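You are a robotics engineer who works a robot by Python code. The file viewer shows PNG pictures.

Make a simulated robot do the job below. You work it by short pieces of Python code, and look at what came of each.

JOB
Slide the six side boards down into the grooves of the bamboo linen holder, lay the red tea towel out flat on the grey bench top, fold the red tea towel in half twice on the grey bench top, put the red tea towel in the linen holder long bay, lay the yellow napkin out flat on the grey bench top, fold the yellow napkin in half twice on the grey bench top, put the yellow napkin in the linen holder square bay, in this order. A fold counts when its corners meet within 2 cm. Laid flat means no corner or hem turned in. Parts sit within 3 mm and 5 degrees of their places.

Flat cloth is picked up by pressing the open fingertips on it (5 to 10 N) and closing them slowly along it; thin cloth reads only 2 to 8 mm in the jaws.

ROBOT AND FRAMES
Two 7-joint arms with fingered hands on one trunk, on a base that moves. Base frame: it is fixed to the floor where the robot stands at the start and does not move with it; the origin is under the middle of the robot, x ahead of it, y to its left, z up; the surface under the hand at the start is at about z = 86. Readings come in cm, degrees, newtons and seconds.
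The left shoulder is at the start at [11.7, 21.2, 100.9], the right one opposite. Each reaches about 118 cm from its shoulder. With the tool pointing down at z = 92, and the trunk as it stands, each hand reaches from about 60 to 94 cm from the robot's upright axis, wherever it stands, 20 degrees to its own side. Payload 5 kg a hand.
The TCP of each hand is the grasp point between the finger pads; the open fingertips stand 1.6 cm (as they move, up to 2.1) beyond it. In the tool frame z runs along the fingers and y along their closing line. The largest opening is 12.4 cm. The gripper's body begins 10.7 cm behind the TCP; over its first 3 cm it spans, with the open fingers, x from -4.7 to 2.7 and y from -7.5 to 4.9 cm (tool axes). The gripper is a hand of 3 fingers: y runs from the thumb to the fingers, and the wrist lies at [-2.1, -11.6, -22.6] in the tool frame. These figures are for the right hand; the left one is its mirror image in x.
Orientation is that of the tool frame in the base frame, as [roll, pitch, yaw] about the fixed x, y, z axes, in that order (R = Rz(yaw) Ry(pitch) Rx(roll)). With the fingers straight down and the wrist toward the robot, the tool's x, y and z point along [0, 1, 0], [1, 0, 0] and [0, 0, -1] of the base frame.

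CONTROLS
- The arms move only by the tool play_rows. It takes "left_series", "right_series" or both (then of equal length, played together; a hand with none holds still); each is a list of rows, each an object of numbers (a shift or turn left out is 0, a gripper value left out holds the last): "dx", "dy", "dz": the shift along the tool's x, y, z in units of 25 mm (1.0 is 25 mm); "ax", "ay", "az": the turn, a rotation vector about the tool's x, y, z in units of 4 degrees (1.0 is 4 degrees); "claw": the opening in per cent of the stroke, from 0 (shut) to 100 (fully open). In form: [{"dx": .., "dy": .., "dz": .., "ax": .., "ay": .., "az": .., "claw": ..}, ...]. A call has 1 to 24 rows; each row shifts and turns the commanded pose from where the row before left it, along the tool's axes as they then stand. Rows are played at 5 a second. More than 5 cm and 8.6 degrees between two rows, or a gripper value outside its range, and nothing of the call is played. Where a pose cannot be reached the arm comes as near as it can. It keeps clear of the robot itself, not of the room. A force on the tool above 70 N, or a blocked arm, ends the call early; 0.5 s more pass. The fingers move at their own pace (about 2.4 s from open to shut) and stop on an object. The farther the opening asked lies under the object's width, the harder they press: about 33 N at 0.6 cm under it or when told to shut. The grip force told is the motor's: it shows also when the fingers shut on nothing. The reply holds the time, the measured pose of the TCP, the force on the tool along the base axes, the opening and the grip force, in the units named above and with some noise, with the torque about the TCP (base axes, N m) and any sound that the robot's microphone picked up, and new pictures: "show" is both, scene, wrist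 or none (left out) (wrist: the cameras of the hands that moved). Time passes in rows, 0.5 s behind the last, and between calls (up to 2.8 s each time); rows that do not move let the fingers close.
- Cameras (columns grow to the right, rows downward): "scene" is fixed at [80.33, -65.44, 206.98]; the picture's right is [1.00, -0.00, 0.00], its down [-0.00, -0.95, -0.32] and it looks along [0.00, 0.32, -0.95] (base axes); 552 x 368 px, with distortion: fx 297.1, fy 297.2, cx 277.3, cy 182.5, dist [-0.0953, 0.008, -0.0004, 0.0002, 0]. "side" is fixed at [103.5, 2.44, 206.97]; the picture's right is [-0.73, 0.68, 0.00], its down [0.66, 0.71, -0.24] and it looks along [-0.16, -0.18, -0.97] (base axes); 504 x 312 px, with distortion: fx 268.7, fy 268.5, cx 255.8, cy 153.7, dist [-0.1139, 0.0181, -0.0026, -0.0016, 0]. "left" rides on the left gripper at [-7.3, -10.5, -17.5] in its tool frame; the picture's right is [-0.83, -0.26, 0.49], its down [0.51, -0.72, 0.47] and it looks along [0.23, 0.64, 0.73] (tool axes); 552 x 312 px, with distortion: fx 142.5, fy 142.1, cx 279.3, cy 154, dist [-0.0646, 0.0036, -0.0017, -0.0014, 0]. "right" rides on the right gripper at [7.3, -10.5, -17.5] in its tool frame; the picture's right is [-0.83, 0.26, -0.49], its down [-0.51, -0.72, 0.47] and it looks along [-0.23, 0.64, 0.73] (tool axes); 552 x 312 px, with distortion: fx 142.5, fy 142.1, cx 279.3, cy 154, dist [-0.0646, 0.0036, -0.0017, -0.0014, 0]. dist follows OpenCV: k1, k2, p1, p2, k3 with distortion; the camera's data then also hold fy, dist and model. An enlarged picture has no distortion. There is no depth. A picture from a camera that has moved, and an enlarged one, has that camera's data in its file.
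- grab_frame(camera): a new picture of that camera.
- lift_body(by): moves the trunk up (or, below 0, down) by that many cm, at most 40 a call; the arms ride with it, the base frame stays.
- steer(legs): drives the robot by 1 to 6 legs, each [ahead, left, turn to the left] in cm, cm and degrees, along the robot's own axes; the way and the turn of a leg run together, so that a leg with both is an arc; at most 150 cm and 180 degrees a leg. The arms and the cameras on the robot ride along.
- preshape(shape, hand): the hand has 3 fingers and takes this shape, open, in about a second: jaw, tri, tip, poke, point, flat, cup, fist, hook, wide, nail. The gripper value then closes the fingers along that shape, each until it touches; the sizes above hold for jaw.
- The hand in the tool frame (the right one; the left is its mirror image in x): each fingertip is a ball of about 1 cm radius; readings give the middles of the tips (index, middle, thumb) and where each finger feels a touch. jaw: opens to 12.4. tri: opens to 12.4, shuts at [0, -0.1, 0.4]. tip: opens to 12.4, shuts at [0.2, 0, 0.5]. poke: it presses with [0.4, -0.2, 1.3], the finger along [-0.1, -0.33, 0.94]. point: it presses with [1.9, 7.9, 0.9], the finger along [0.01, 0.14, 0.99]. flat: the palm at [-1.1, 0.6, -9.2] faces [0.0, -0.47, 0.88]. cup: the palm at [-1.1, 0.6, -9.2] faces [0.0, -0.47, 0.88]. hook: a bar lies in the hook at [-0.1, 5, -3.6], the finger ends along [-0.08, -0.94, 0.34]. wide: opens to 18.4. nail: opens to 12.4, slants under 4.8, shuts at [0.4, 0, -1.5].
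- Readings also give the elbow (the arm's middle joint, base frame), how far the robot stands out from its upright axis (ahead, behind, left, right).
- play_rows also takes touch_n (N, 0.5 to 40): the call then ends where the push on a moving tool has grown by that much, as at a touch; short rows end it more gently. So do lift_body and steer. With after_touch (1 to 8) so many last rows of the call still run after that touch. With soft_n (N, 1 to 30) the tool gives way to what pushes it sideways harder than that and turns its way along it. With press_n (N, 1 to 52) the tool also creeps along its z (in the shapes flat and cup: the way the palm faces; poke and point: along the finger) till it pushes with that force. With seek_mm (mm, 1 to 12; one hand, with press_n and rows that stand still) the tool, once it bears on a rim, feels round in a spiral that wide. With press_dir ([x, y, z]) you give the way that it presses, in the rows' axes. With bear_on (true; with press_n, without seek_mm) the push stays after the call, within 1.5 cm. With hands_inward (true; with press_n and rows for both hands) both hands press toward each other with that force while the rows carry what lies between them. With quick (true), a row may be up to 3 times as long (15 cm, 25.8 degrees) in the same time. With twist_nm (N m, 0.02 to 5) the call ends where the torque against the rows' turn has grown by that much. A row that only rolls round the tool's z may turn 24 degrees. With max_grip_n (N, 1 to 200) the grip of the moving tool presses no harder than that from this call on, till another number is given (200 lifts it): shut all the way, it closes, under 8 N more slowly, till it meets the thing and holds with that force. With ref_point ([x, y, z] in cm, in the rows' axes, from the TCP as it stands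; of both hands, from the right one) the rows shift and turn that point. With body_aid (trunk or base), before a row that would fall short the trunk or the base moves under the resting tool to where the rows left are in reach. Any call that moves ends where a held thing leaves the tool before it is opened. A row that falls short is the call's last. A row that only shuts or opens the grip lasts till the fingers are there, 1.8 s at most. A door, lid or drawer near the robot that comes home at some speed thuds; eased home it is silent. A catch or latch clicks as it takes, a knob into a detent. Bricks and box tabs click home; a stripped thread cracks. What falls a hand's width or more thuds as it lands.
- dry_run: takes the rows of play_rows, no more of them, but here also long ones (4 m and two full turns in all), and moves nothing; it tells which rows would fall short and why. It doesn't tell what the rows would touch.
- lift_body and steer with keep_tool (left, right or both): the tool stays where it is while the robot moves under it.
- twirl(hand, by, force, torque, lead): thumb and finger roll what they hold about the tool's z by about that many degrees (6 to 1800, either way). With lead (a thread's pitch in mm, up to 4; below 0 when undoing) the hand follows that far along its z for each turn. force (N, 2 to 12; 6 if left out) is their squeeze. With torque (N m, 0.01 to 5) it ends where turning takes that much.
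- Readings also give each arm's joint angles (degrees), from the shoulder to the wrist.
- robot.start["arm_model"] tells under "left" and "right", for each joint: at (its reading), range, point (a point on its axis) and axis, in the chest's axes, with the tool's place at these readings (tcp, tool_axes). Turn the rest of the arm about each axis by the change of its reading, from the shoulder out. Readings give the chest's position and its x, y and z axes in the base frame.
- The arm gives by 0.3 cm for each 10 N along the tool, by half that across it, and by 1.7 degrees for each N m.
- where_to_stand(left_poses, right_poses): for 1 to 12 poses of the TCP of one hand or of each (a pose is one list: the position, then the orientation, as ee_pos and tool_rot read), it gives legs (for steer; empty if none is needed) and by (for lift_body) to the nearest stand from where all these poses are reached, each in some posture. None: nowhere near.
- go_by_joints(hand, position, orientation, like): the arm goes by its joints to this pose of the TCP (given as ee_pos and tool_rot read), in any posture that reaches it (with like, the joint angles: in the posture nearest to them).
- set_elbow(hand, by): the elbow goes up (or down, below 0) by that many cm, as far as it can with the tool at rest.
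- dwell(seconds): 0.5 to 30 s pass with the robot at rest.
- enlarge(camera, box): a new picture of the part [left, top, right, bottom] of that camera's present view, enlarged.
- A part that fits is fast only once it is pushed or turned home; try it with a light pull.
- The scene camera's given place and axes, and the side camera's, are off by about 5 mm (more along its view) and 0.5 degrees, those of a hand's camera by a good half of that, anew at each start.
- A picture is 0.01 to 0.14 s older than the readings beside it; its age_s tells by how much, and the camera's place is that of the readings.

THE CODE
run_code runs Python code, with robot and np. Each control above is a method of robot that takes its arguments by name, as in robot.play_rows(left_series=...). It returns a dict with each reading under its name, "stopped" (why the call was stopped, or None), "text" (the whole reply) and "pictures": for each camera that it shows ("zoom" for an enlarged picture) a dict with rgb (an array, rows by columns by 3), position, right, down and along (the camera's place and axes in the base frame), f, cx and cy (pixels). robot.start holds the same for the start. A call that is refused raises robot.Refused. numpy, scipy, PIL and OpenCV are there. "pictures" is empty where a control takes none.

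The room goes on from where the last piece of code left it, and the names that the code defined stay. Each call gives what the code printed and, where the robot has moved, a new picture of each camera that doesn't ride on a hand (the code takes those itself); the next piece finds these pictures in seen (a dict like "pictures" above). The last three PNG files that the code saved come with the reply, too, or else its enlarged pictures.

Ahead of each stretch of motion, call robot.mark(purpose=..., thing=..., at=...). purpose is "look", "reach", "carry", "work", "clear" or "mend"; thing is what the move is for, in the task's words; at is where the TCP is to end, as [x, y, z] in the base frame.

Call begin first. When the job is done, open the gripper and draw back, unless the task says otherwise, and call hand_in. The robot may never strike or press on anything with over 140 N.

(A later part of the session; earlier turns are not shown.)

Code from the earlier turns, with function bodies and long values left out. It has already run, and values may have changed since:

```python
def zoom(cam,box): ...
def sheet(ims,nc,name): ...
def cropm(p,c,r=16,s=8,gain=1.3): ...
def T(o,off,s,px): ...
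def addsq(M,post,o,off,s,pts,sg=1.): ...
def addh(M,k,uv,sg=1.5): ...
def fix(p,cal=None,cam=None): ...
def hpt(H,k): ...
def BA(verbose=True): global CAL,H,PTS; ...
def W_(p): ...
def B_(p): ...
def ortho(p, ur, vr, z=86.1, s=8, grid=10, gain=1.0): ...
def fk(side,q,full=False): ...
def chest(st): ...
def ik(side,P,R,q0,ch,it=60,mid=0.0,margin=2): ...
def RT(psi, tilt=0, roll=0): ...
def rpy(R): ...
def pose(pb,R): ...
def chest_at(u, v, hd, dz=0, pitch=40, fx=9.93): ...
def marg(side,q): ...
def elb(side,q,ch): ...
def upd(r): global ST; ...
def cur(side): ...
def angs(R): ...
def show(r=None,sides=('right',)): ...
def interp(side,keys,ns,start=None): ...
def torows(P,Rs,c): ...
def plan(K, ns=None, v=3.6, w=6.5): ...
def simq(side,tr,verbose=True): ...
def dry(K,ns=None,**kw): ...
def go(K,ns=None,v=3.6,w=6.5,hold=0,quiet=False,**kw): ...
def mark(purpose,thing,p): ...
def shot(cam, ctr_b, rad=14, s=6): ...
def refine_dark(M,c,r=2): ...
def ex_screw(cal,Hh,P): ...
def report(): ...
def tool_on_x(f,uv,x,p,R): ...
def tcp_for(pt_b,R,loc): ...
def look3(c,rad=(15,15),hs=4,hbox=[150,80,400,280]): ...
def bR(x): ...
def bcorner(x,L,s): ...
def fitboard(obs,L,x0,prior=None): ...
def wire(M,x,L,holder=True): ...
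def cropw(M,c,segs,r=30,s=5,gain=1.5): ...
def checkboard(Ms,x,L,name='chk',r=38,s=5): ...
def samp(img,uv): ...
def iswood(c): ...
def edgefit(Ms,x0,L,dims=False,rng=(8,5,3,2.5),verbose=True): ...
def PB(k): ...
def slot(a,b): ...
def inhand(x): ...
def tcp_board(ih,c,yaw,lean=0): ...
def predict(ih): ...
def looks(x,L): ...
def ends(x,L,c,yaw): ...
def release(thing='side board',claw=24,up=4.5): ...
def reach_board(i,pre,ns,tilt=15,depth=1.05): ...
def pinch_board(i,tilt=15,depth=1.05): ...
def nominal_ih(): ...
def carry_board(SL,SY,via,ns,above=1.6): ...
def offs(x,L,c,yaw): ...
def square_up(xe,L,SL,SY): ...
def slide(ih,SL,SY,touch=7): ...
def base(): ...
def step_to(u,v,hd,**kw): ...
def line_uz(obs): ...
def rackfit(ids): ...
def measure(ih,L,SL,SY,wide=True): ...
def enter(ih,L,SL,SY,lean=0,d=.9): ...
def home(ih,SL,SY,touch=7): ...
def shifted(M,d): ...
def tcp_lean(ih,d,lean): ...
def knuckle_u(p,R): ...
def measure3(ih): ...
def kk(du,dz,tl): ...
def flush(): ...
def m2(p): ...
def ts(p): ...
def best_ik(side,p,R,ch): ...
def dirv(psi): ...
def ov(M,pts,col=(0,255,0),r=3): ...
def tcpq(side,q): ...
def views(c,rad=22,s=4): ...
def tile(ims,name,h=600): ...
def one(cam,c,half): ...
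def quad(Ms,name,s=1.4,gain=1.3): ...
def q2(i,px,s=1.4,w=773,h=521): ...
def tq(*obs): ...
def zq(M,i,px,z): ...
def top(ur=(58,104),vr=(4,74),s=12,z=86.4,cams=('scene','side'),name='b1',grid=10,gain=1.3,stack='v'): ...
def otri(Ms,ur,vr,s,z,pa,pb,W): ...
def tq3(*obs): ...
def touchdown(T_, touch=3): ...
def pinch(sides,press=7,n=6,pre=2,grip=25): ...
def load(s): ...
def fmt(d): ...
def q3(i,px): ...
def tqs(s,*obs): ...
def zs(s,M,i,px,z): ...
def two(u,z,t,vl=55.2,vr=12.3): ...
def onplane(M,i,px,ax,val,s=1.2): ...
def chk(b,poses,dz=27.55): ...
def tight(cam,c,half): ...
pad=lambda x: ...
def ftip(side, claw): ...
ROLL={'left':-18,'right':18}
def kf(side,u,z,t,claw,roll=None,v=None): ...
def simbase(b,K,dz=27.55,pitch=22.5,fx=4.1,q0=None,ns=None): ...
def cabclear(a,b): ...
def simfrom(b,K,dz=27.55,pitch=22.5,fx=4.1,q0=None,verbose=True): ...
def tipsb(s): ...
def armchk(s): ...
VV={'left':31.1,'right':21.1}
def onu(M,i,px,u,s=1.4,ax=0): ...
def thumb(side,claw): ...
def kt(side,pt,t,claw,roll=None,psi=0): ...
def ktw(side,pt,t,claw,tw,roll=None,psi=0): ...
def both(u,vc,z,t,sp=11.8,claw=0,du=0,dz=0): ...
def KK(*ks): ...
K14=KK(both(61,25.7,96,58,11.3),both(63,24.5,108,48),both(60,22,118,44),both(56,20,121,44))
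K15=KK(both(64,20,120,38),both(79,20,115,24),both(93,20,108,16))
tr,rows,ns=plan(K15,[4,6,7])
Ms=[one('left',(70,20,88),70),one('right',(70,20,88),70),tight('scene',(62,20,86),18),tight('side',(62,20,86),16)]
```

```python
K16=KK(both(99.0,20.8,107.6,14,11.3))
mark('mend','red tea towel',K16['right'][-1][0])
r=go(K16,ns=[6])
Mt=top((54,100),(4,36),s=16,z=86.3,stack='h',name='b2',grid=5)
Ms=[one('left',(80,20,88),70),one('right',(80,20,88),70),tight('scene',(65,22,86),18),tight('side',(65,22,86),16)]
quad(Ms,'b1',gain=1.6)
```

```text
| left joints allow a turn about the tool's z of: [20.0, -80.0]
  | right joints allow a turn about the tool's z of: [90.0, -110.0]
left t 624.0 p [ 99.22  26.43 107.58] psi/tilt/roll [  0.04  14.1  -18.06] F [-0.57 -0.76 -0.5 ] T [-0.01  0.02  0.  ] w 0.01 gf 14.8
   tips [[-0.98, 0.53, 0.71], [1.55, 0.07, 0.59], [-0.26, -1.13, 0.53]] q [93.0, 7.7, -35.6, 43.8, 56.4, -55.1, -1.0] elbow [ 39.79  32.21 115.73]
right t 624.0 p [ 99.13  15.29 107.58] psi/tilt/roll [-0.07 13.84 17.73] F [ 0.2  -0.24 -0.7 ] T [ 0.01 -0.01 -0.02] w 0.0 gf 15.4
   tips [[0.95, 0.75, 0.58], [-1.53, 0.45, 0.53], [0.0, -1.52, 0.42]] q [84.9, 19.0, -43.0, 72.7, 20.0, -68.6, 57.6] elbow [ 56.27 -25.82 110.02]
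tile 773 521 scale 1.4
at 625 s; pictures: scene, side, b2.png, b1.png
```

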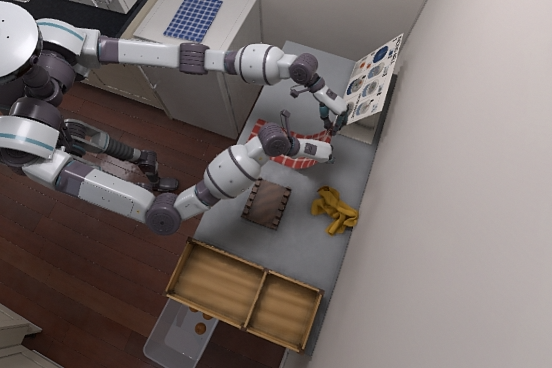

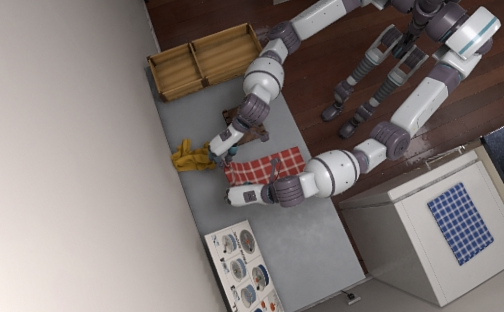

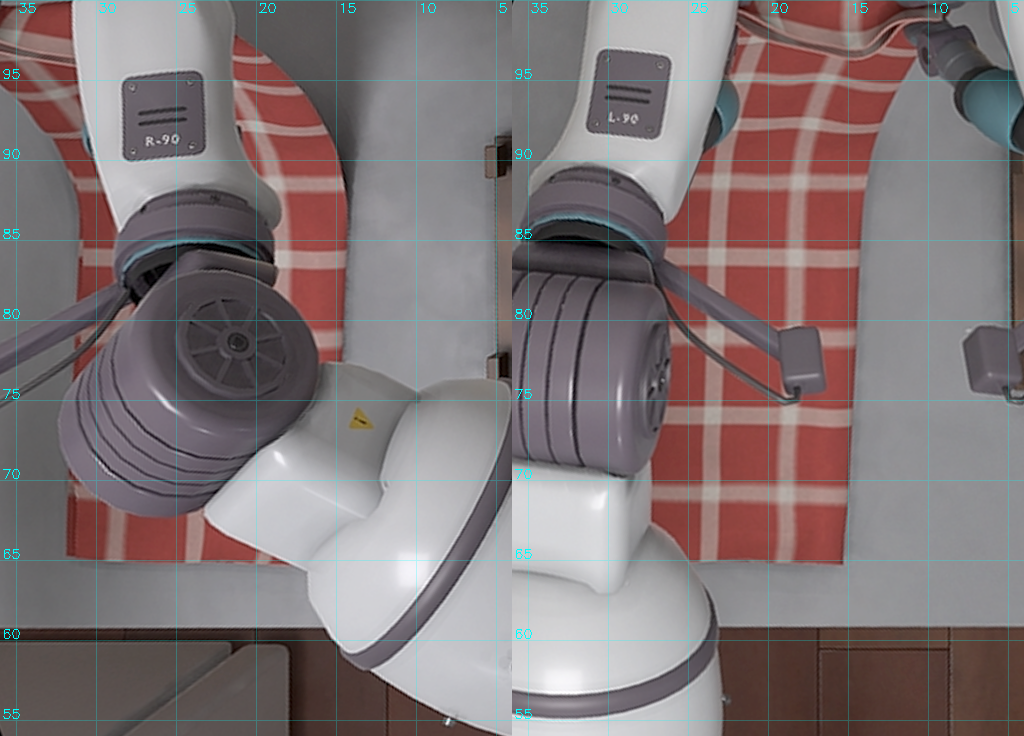

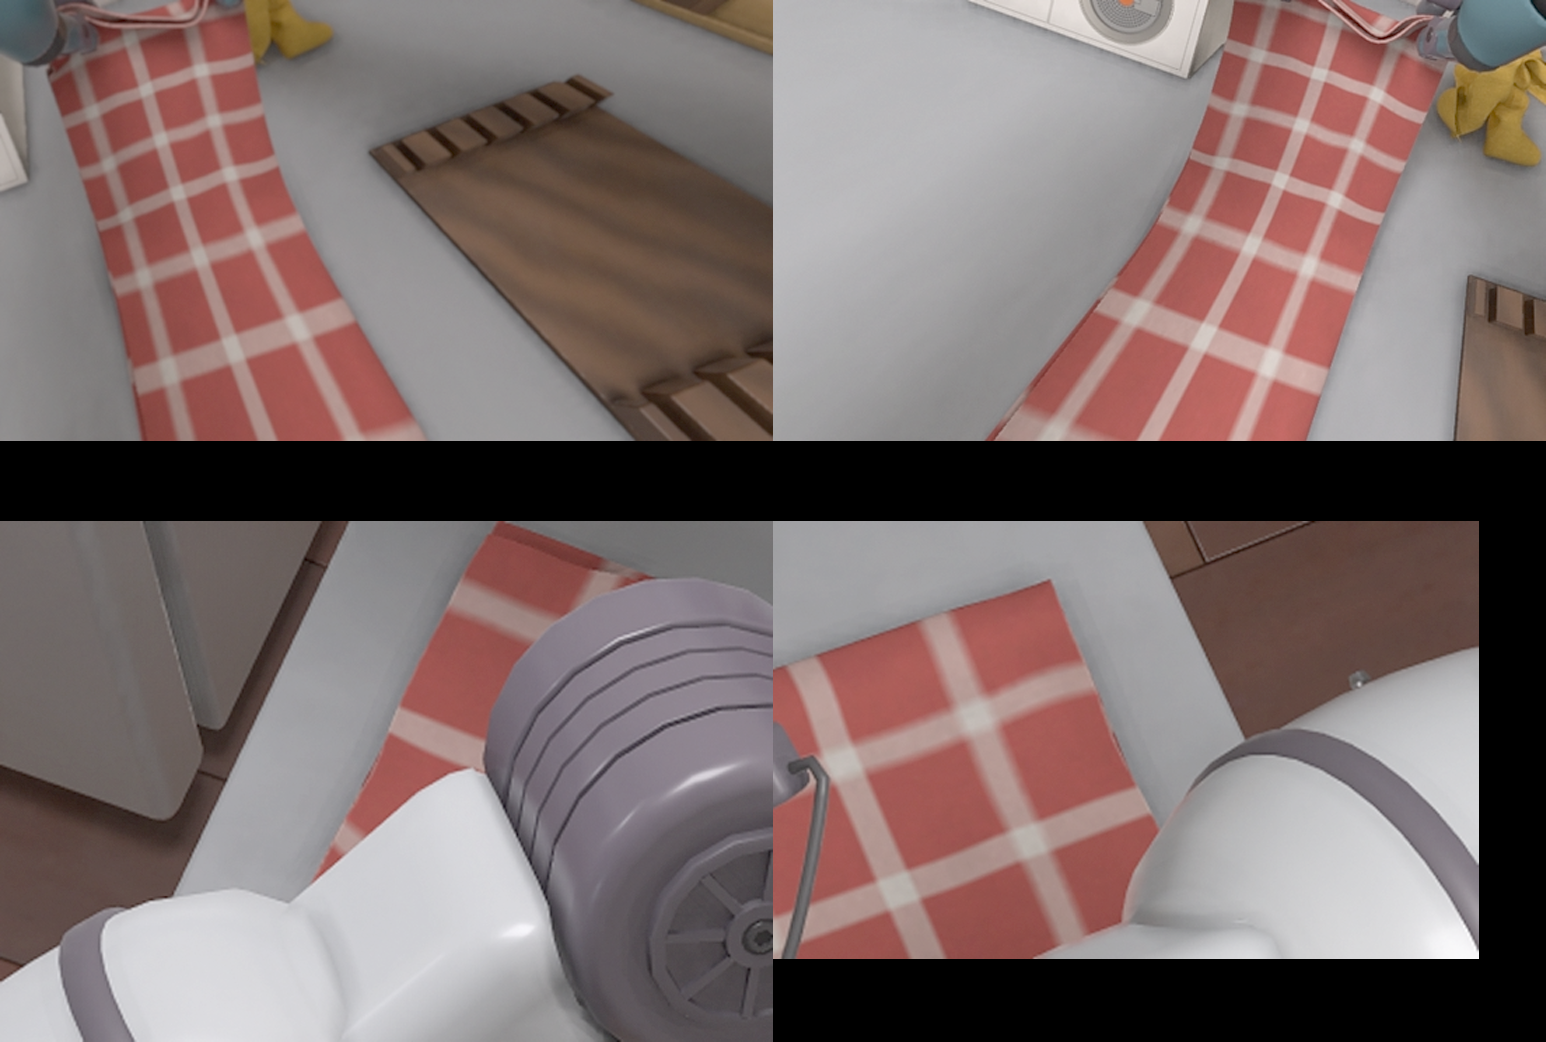

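```python
K17=KK(both(91,22.0,107.4,16,11.4),both(83,22.3,106.2,24,11.5),both(75.5,22.4,101.6,35,11.5,du=.3),both(70.7,22.45,95.3,46,11.6,du=.6),both(68.7,22.45,90.8,52,11.6,du=.6))
tr,rows,ns=plan(K17,[5,4,4,4,4])
for s in K17: simq(s,tr[s])
print(robot.dry_run(left_series=rows['left'],right_series=rows['right'])['text'][:100])
mark('work','red tea towel',K17['right'][-1][0])
r=go(K17,ns=[5,4,4,4,4]); armchk('left')
Mt=top((58,96),(8,38),s=20,z=86.5,stack='h',name='b2',grid=5)
Ms=[one('left',(67,22,88),40),one('right',(67,25,88),40),tight('scene',(67,26,87),16),tight('side',(67,26,87),14)]
quad(Ms,'b1',gain=1.7)
```

```text
left sim: max err 0.00 min margin 31 elbow zmin 94 end q [ 41.  41. -35. 102.  46.  -3.   9.] elbow [ 1.99 45.68 94.32]
right sim: max err 0.00 min margin 30 elbow zmin 89 end q [ 47.  24. -59. 110. -52. -68.  89.] elbow [ 37.11 -35.58  88.76]
every row is in reach
left fingertips at the last pose, as now bent (base frame): [[74.6, 0.0, 91.2]
  | left joints allow a turn about the tool's z of: [270.0, -70.0]
  | right joints allow a turn about the tool's z of: [150.0, -150.0]
left t 629.3 p [69.02 28.09 90.96] psi/tilt/roll [  0.46  51.91 -18.02] F [0.06 0.13 0.4 ] T [-0.04 -0.01 -0.03] w 0.01 gf 15.4
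   tips [[-0.98, 0.53, 0.71], [1.55, 0.07, 0.59], [-0.22, -1.14, 0.52]] q [40.3, 39.8, -33.0, 102.2, 51.7, -4.2, 2.1] elbow [ 1.62 45.1  93.76]
right t 629.3 p [68.49 16.57 90.67] psi/tilt/roll [-0.06 52.1  18.1 ] F [-0.35  0.08 -0.1 ] T [0.01 0.01 0.  ] w 0.0 gf 15.0
   tips [[0.95, 0.75, 0.58], [-1.53, 0.45, 0.53], [-0.05, -1.29, 0.46]] q [53.0, 26.3, -65.6, 109.5, -49.6, -73.1, 93.5] elbow [ 40.71 -36.71  91.6 ]
left elbow [ 1.8 45.  93.7] wrist [45.4 37.1 94.6] cab 9.4
tile 773 521 scale 1.4
at 631 s; pictures: scene, side, b2.png, b1.png
```

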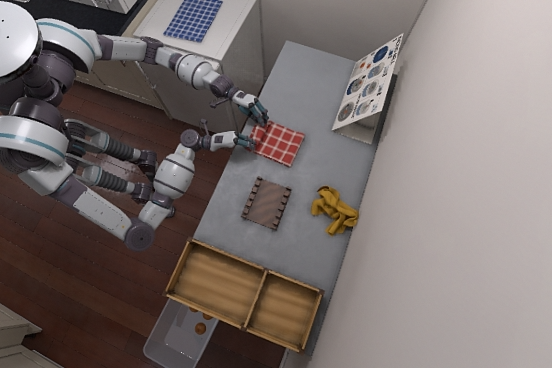

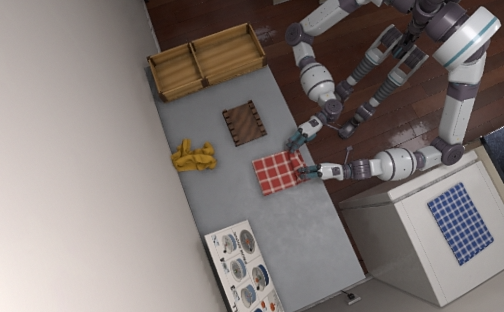

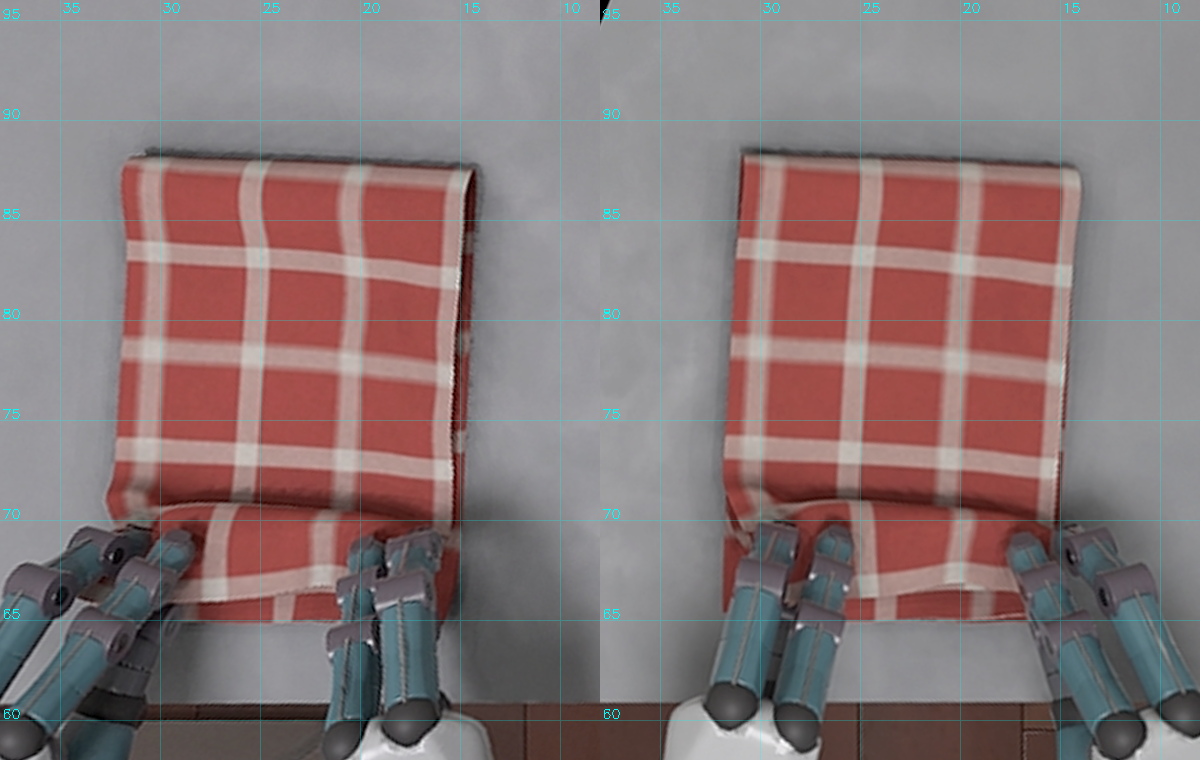

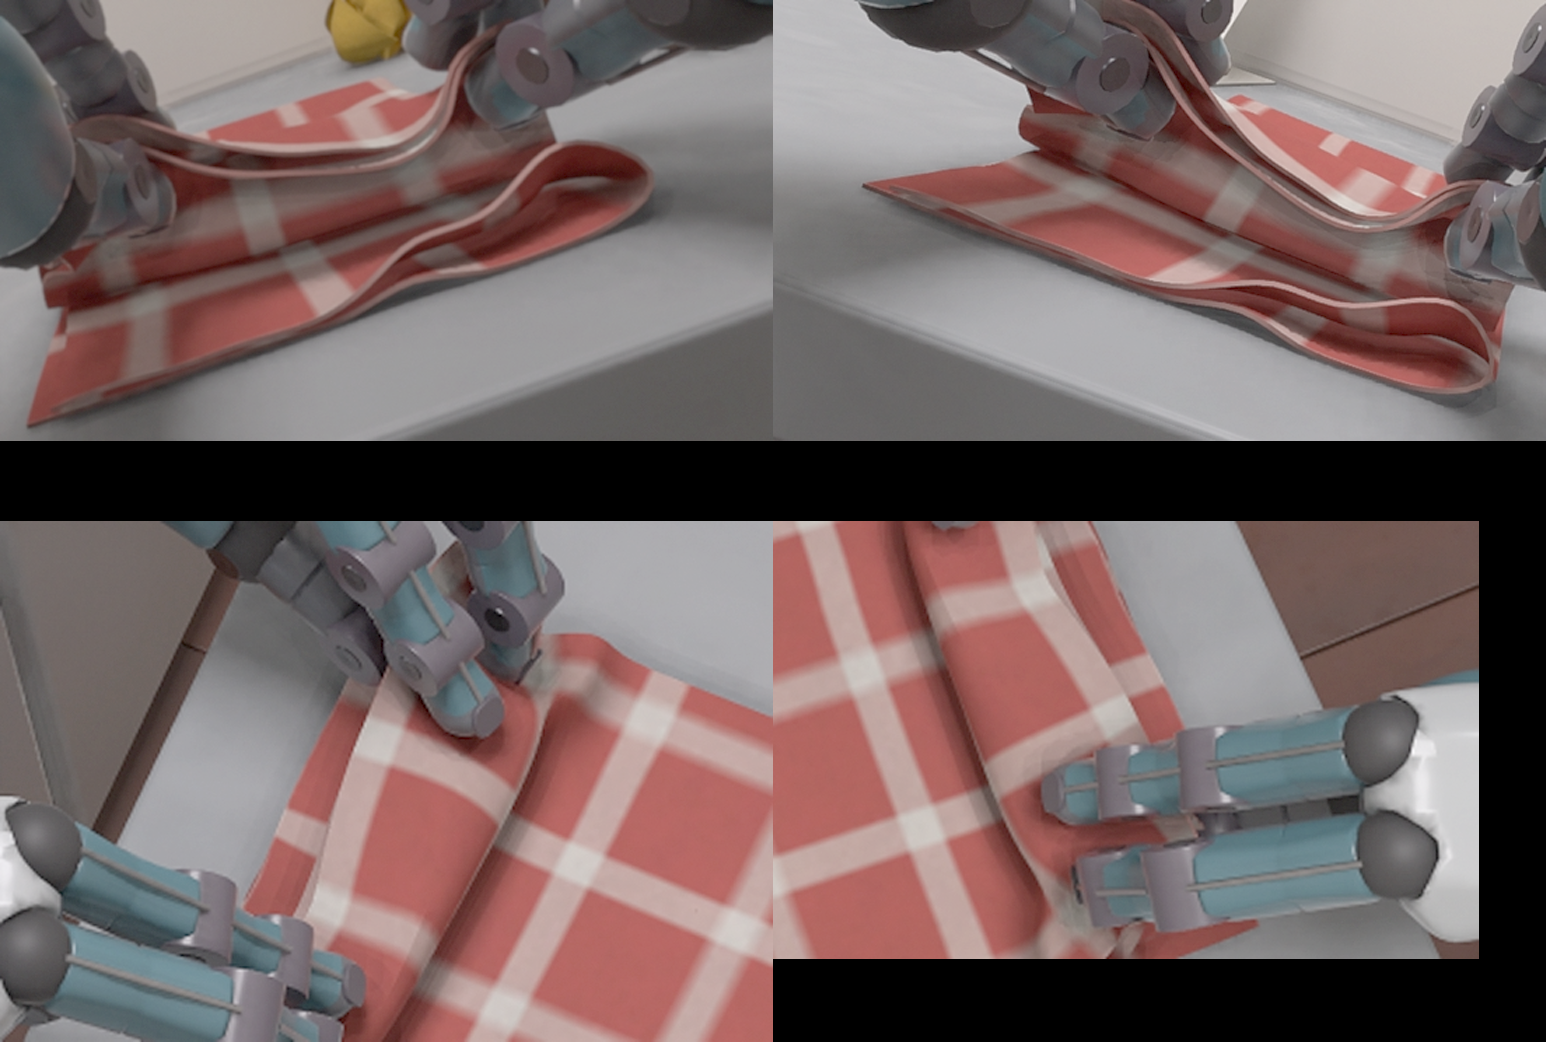

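```python
K18=KK(both(71.5,22.45,95.2,44,11.5,du=.6),both(79,22.4,102.5,30,11.5,du=.5),both(87,22.2,108.3,18,11.5,du=.3),both(92,22.0,106.6,12,11.5,du=.2),both(90,22.0,105.0,13,11.5,du=.2),both(85,22.1,103.0,17,11.5,du=.2))
tr,rows,ns=plan(K18,[3,4,4,3,3,4])
for s in K18: simq(s,tr[s])
mark('mend','red tea towel',K18['right'][-1][0])
r=go(K18,ns=[3,4,4,3,3,4])
Mt=top((58,96),(8,38),s=20,z=87,stack='h',name='b2',grid=5)
Ms=[one('left',(86,22,90),45),one('right',(86,24,90),45),tight('scene',(87,20,88),16),tight('side',(87,24,88),14)]
quad(Ms,'b1',gain=1.7)
```

```text
left sim: max err 0.00 min margin 41 elbow zmin 93 end q [ 77.  27. -41.  81.  56. -55.  16.] elbow [ 26.37  43.62 105.78]
right sim: max err 0.00 min margin 31 elbow zmin 91 end q [ 73.  23. -45.  98.  10. -78.  69.] elbow [ 51.87 -30.15 102.05]
  | left joints allow a turn about the tool's z of: [100.0, -90.0]
  | right joints allow a turn about the tool's z of: [60.0, -230.0]
left t 635.2 p [ 85.    27.88 103.07] psi/tilt/roll [ -0.54  17.1  -17.71] F [ 0.5  -0.45 -1.2 ] T [-0.02 -0.02 -0.04] w 0.01 gf 14.4
   tips [[-0.98, 0.53, 0.71], [1.55, 0.07, 0.59], [-0.22, -1.14, 0.52]] q [74.5, 24.0, -34.8, 81.0, 53.4, -58.0, 12.3] elbow [ 26.89  41.43 103.75]
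right t 635.2 p [ 84.96  16.46 102.92] psi/tilt/roll [ 0.08 16.87 18.1 ] F [-0.49 -0.4   0.  ] T [0.03 0.   0.  ] w 0.0 gf 14.9
   tips [[0.95, 0.75, 0.58], [-1.53, 0.45, 0.53], [-0.05, -1.29, 0.46]] q [73.0, 22.6, -45.4, 97.4, 10.1, -78.4, 68.6] elbow [ 51.74 -30.04 102.27]
tile 773 521 scale 1.4
at 635 s; pictures: scene, side, b2.png, b1.png
```

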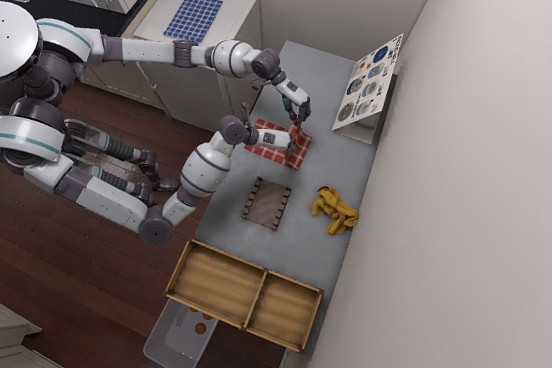

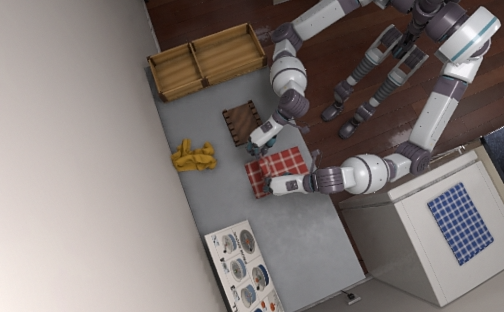

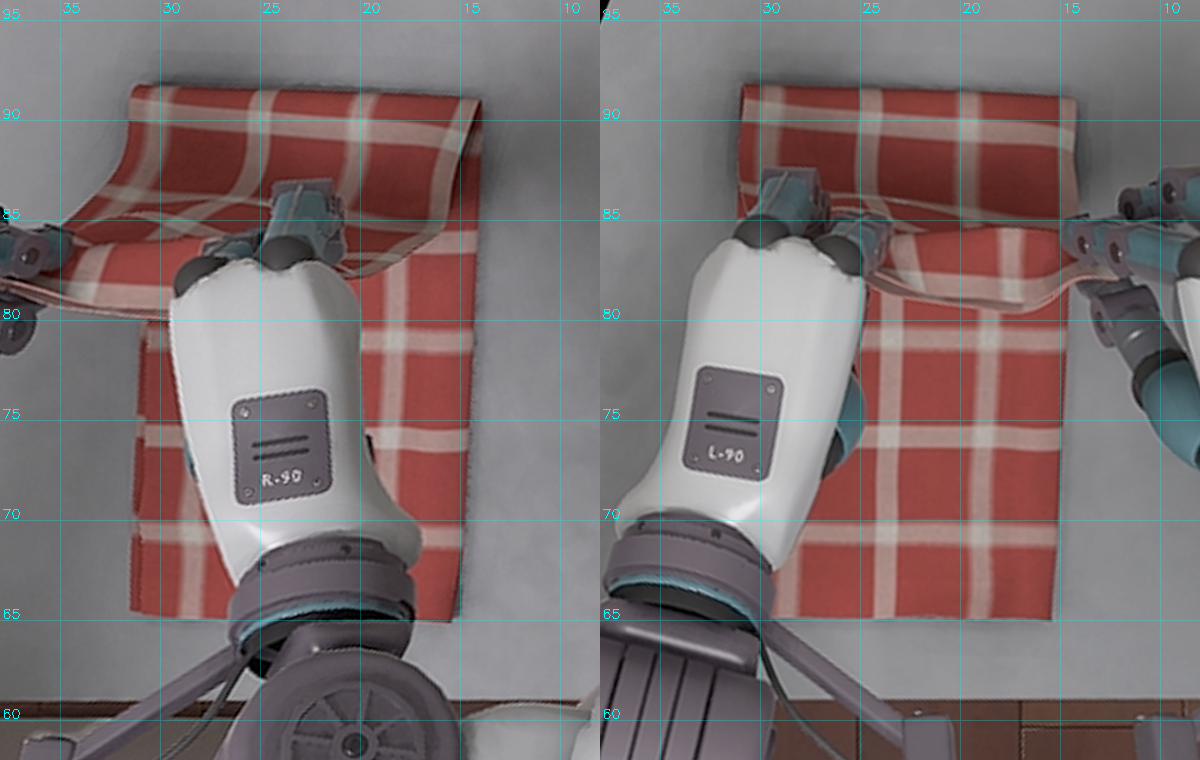

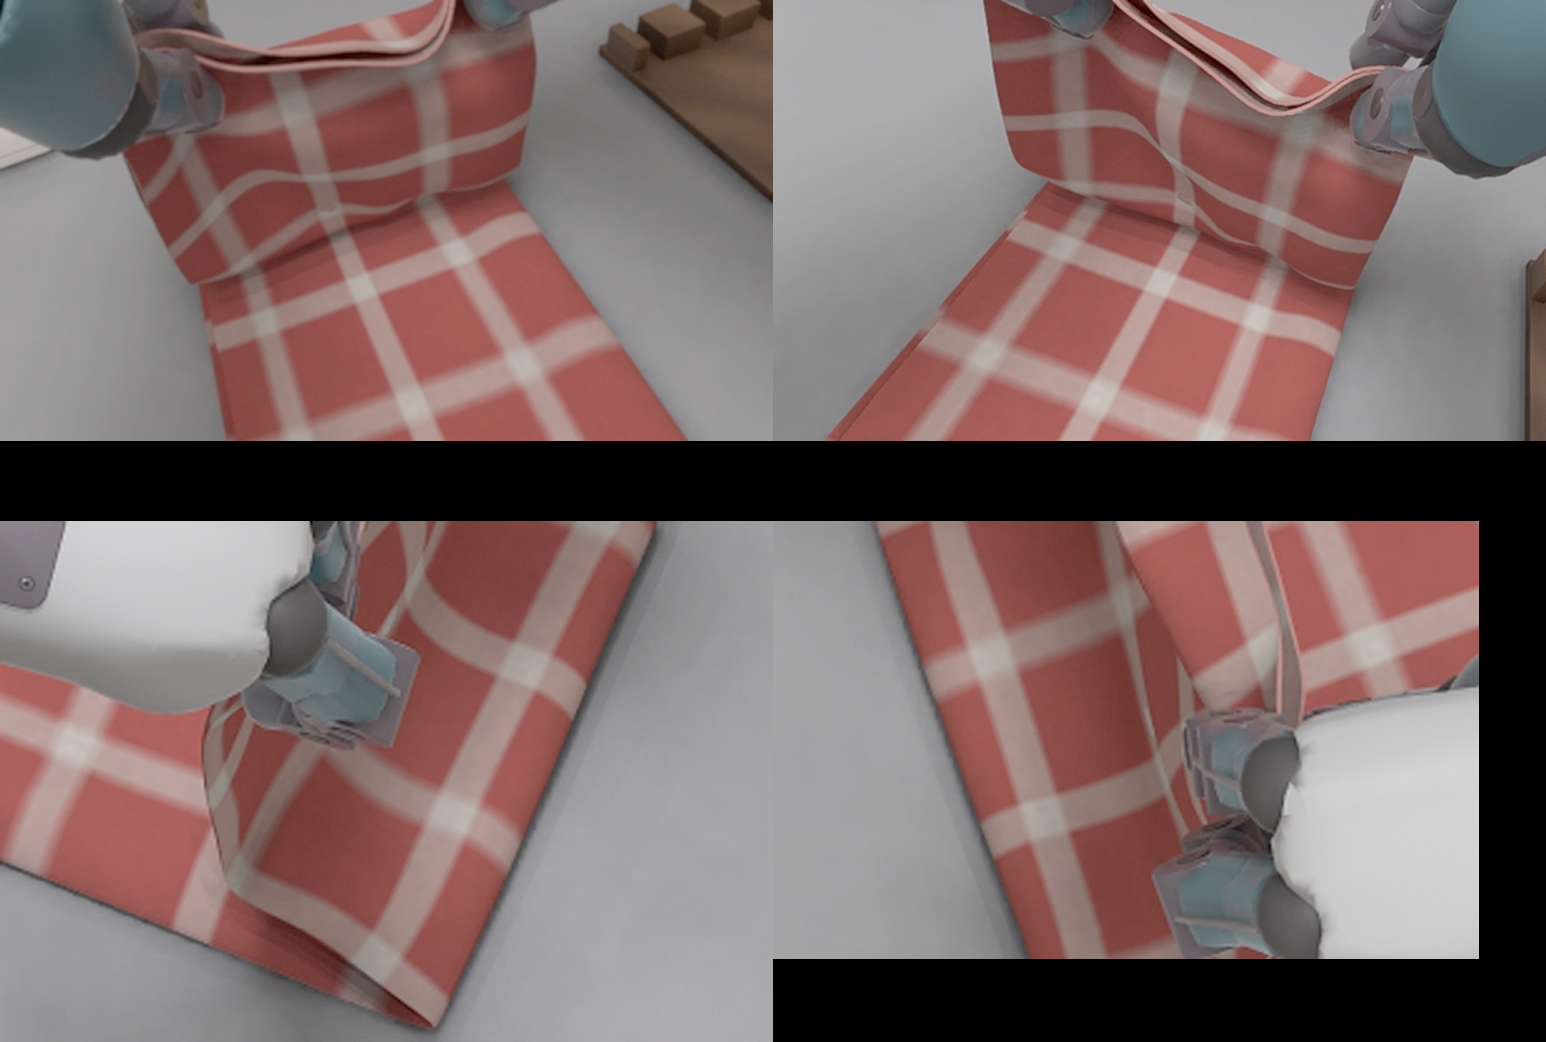

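```python
K19=KK(both(82.5,22.2,104.5,20,11.5,du=.2),both(78.5,22.3,101.3,25,11.5,du=.2))
mark('work','red tea towel',K19['right'][-1][0])
r=go(K19,ns=[3,4],quiet=True)
Mt=top((58,96),(8,38),s=20,z=87,stack='h',name='b2',grid=5)
Ms=[one('left',(82,22,90),45),one('right',(82,24,90),45),tight('scene',(85,18,88),14),tight('side',(85,26,88),14)]
quad(Ms,'b1',gain=1.7)
```

```text
tile 773 521 scale 1.4
at 638 s; pictures: scene, side, b2.png, b1.png
```

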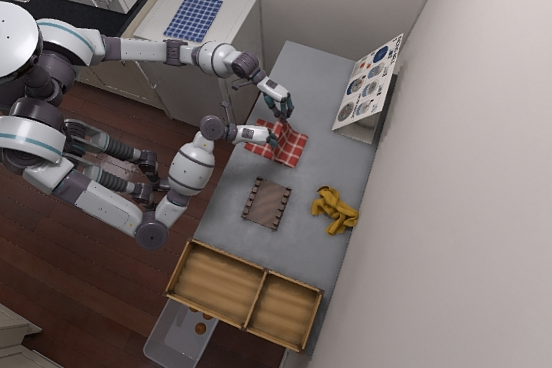

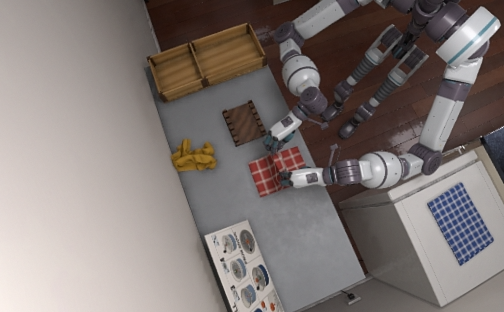

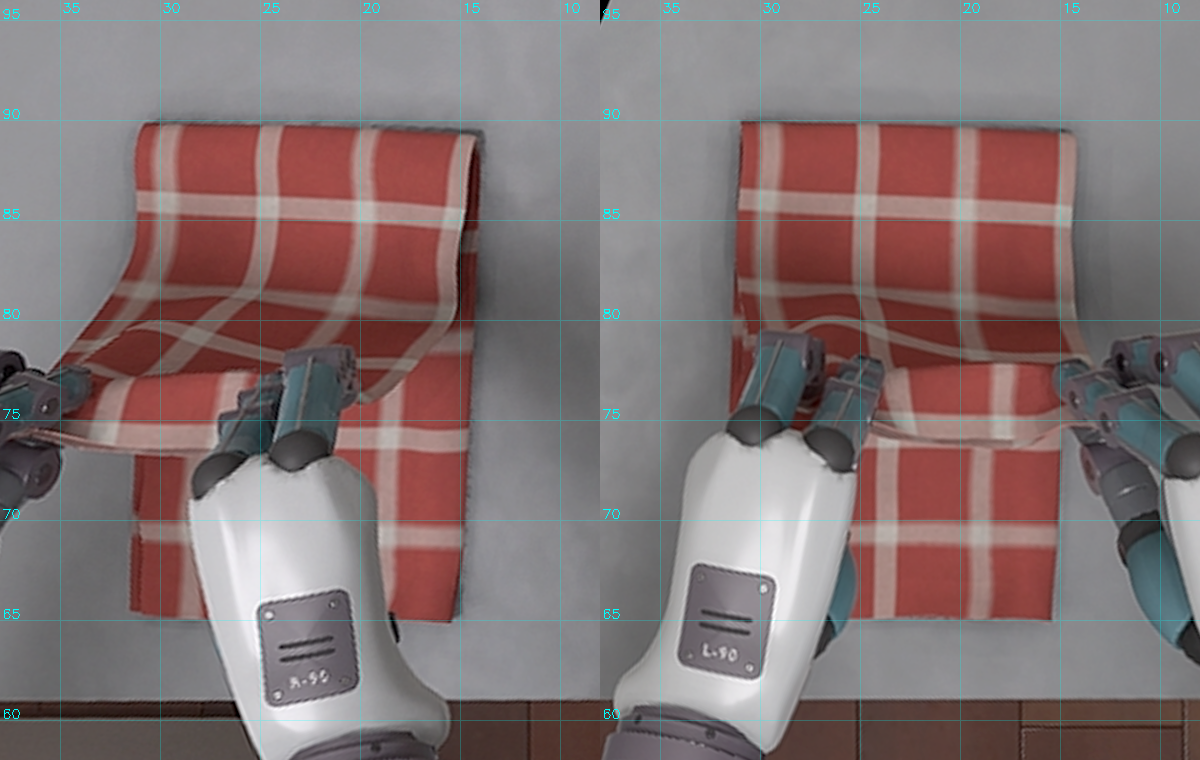

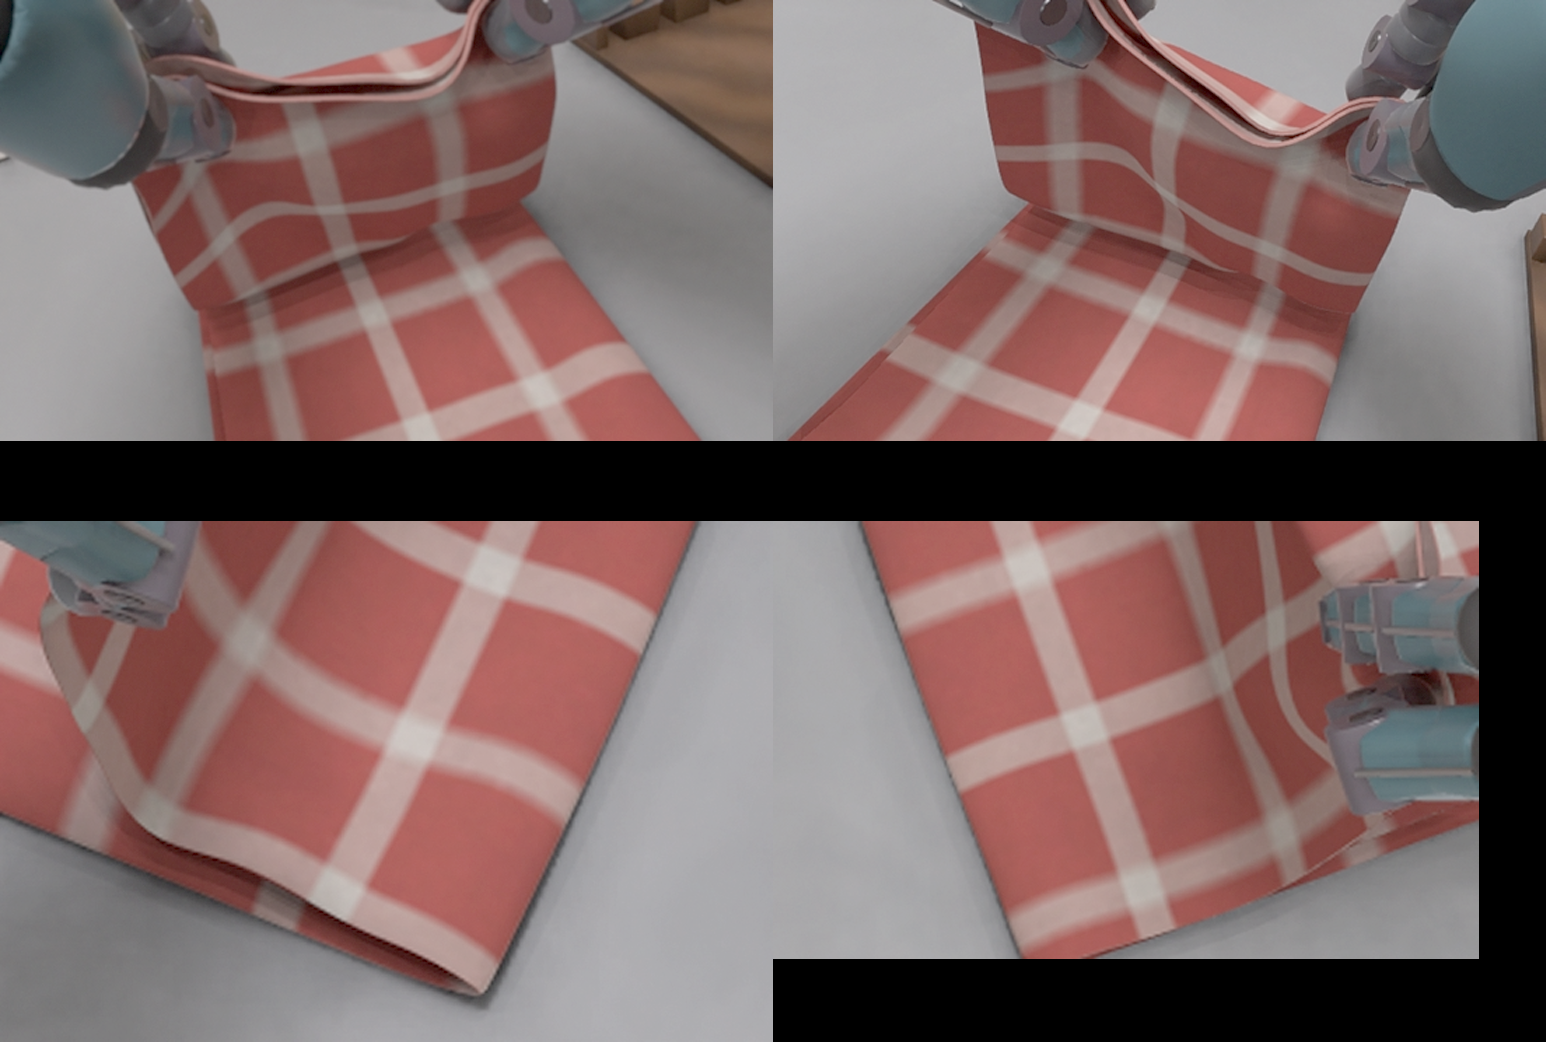

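```python
K20=KK(both(74.3,22.4,97.1,34,11.5,du=.4),both(70.8,22.45,92.9,45,11.6,du=.6),both(68.7,22.45,89.4,53,11.6,du=.7))
mark('work','red tea towel',K20['right'][-1][0])
r=go(K20,ns=[3,3,4]); 
for s in VV: print(tipsb(s).round(2))
Mt=top((58,96),(8,38),s=20,z=86.8,stack='h',name='b2',grid=5)
Ms=[one('left',(67,22,88),40),one('right',(67,25,88),40),tight('scene',(67,26,87),16),tight('side',(67,26,87),14)]
quad(Ms,'b1',gain=1.7)
```

```text
| left joints allow a turn about the tool's z of: [260.0, -70.0]
  | right joints allow a turn about the tool's z of: [150.0, -150.0]
left t 640.1 p [69.11 28.42 89.2 ] psi/tilt/roll [  0.04  52.84 -17.9 ] F [-1.03 -0.94  0.4 ] T [-0.03  0.01  0.  ] w 0.01 gf 15.0
   tips [[-0.98, 0.53, 0.71], [1.55, 0.07, 0.59], [-0.22, -1.14, 0.52]] q [42.0, 41.3, -37.2, 99.7, 54.3, 0.5, 0.6] elbow [ 2.22 45.72 94.56]
right t 640.1 p [68.35 16.81 89.38] psi/tilt/roll [ 0.13 53.2  18.23] F [ 0.2  -0.24 -0.8 ] T [0.02 0.02 0.02] w 0.0 gf 15.2
   tips [[0.89, 0.54, 0.58], [-1.53, 0.45, 0.53], [-0.05, -1.29, 0.46]] q [51.9, 25.8, -65.9, 108.0, -52.4, -72.3, 95.0] elbow [ 40.05 -36.26  90.77]
[[69.73 27.27 89.4 ]
 [69.98 29.72 88.63]
 [68.76 28.06 88.03]]
[[68.88 17.84 89.65]
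 [69.4  15.53 89.15]
 [67.93 16.91 88.08]]
tile 773 521 scale 1.4
at 641 s; pictures: scene, side, b2.png, b1.png
```

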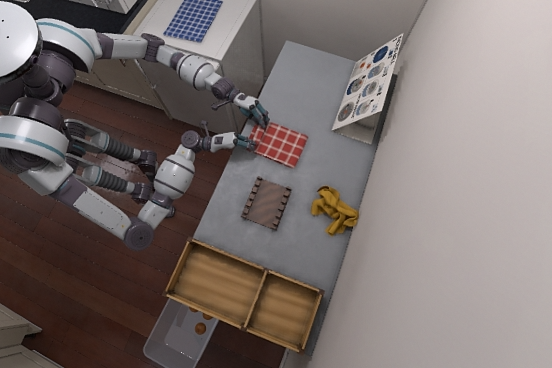

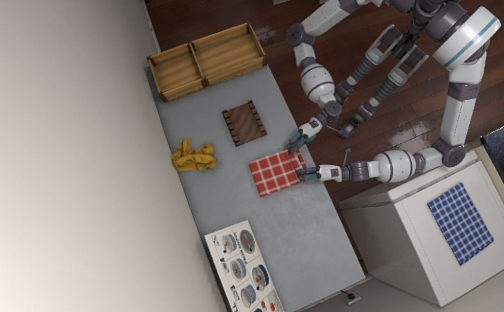

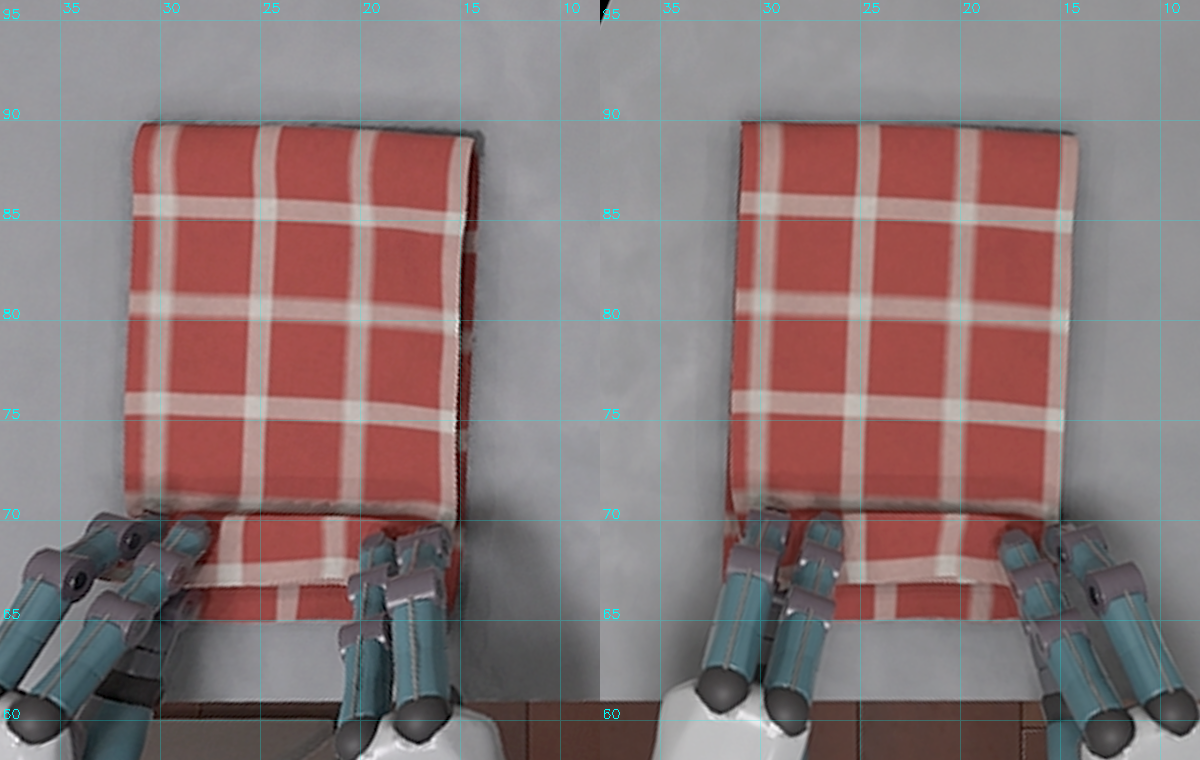

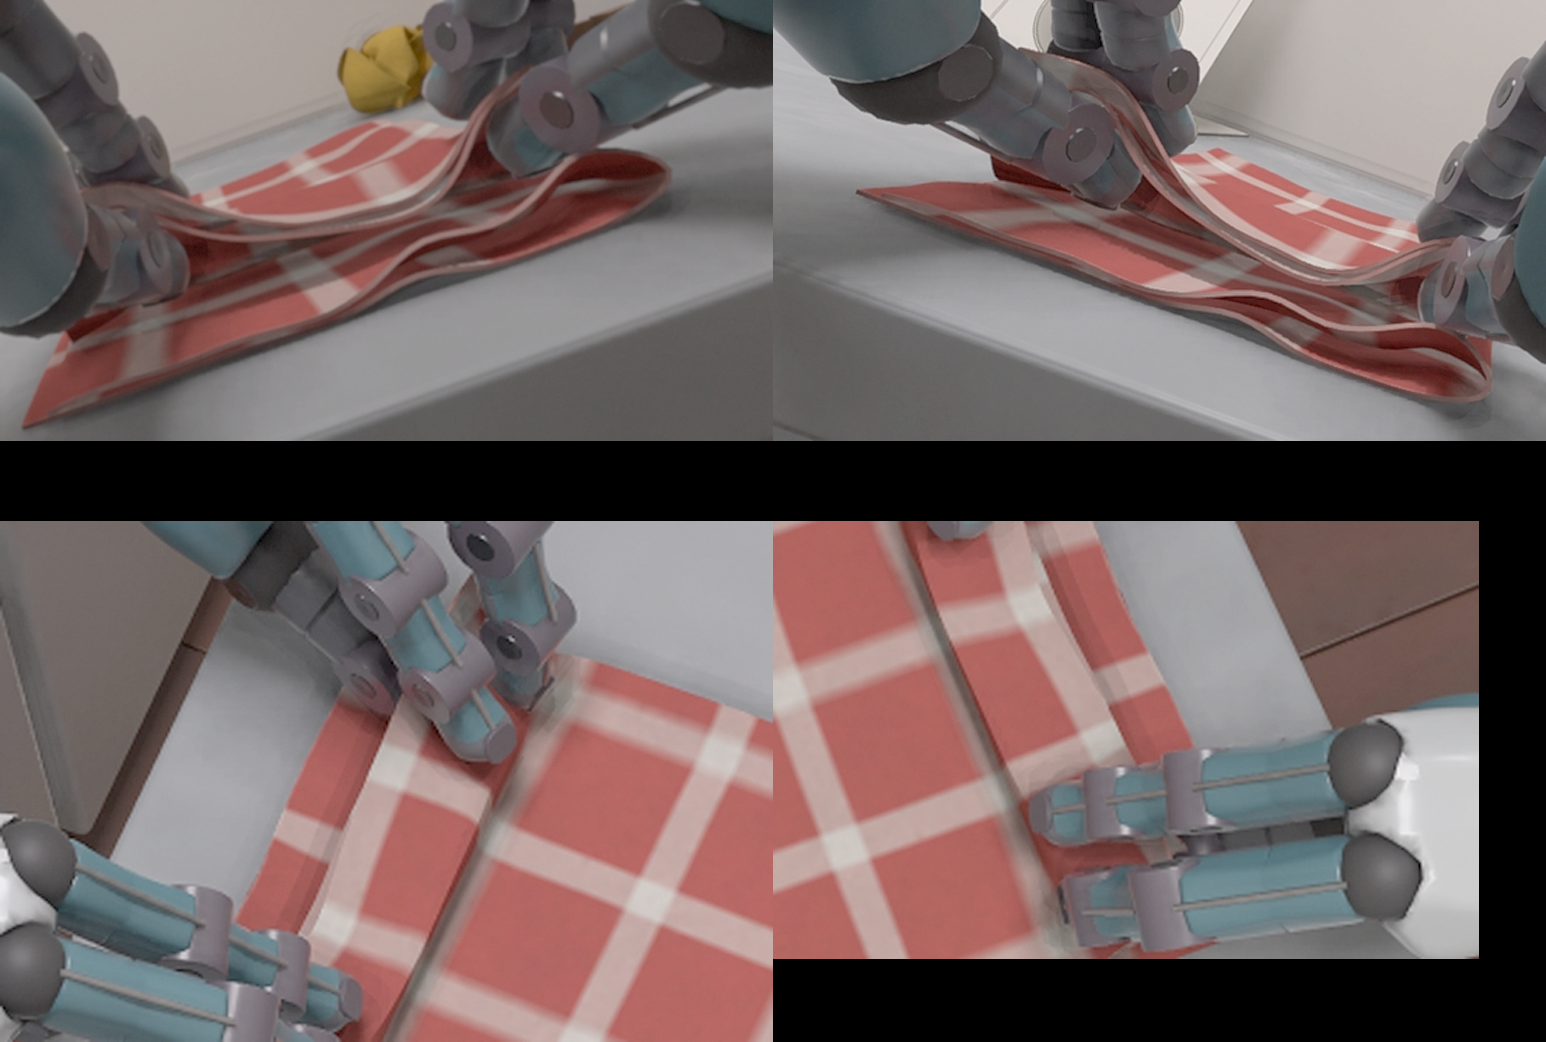

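```python
K21={}
for s in VV:
    p,R=cur(s); tb=tipsb(s)[2]; t0=np.array([tb[0]-1.2,tb[1],88.2])
    K21[s]=[(p+(-1.2,0,0.1),RT(0,53,ROLL[s]),0)]
    K21[s+'2']=[kt(s,t0+(-.1,0,.1),53,25),kt(s,t0+(-.4,0,.15),53,50),kt(s,t0+(-4.2,0,.3),53,60),kt(s,(58.5,t0[1],89.0),46,80)]
mark('work','red tea towel',K21['right'][-1][0])
r=go({s:K21[s] for s in VV},ns=[3],quiet=True)
mark('clear','red tea towel',K21['right2'][-1][0])
r=go({s:K21[s+'2'] for s in VV},ns=[4,4,5,4],hold=2)
for s in VV: print(tipsb(s).round(2))
Mt=top((58,96),(8,38),s=20,z=86.6,stack='h',name='b2',grid=5)
Ms=[one('left',(67,24,87),36),one('right',(67,26,87),36),tight('scene',(67,29,87),11),tight('side',(67,29,87),10)]
quad(Ms,'b1',gain=1.7)
```

```text
| left joints allow a turn about the tool's z of: [10.0, -60.0]
  | right joints allow a turn about the tool's z of: [120.0, -150.0]
left t 646.5 p [62.56 28.06 93.76] psi/tilt/roll [ -0.14  45.75 -18.07] F [ 0.35 -0.08 -0.3 ] T [-0.01 -0.04 -0.03] w 9.55 gf 0.1
   tips [[-0.89, 5.64, 0.52], [1.61, 5.69, 0.56], [0.16, -5.75, 0.36]] q [31.3, 39.9, -20.7, 113.9, 50.2, -19.3, 4.3] elbow [-3.25 43.42 92.33]
right t 646.5 p [62.79 16.84 93.72] psi/tilt/roll [ 0.37 46.18 17.92] F [-0.75  1.1  -0.4 ] T [-0.01 -0.01  0.  ] w 9.66 gf 0.2
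   tips [[0.86, 5.71, 0.46], [-1.62, 5.7, 0.44], [-0.08, -5.73, 0.45]] q [51.4, 24.6, -64.4, 118.7, -43.5, -80.2, 85.0] elbow [ 39.72 -35.34  90.39]
[[66.65 27.04 97.65]
 [67.27 29.41 97.12]
 [58.82 28.11 89.37]]
[[66.86 17.82 97.72]
 [67.41 15.46 97.2 ]
 [59.15 16.88 89.27]]
tile 773 521 scale 1.4
at 646 s; pictures: scene, side, b2.png, b1.png
```

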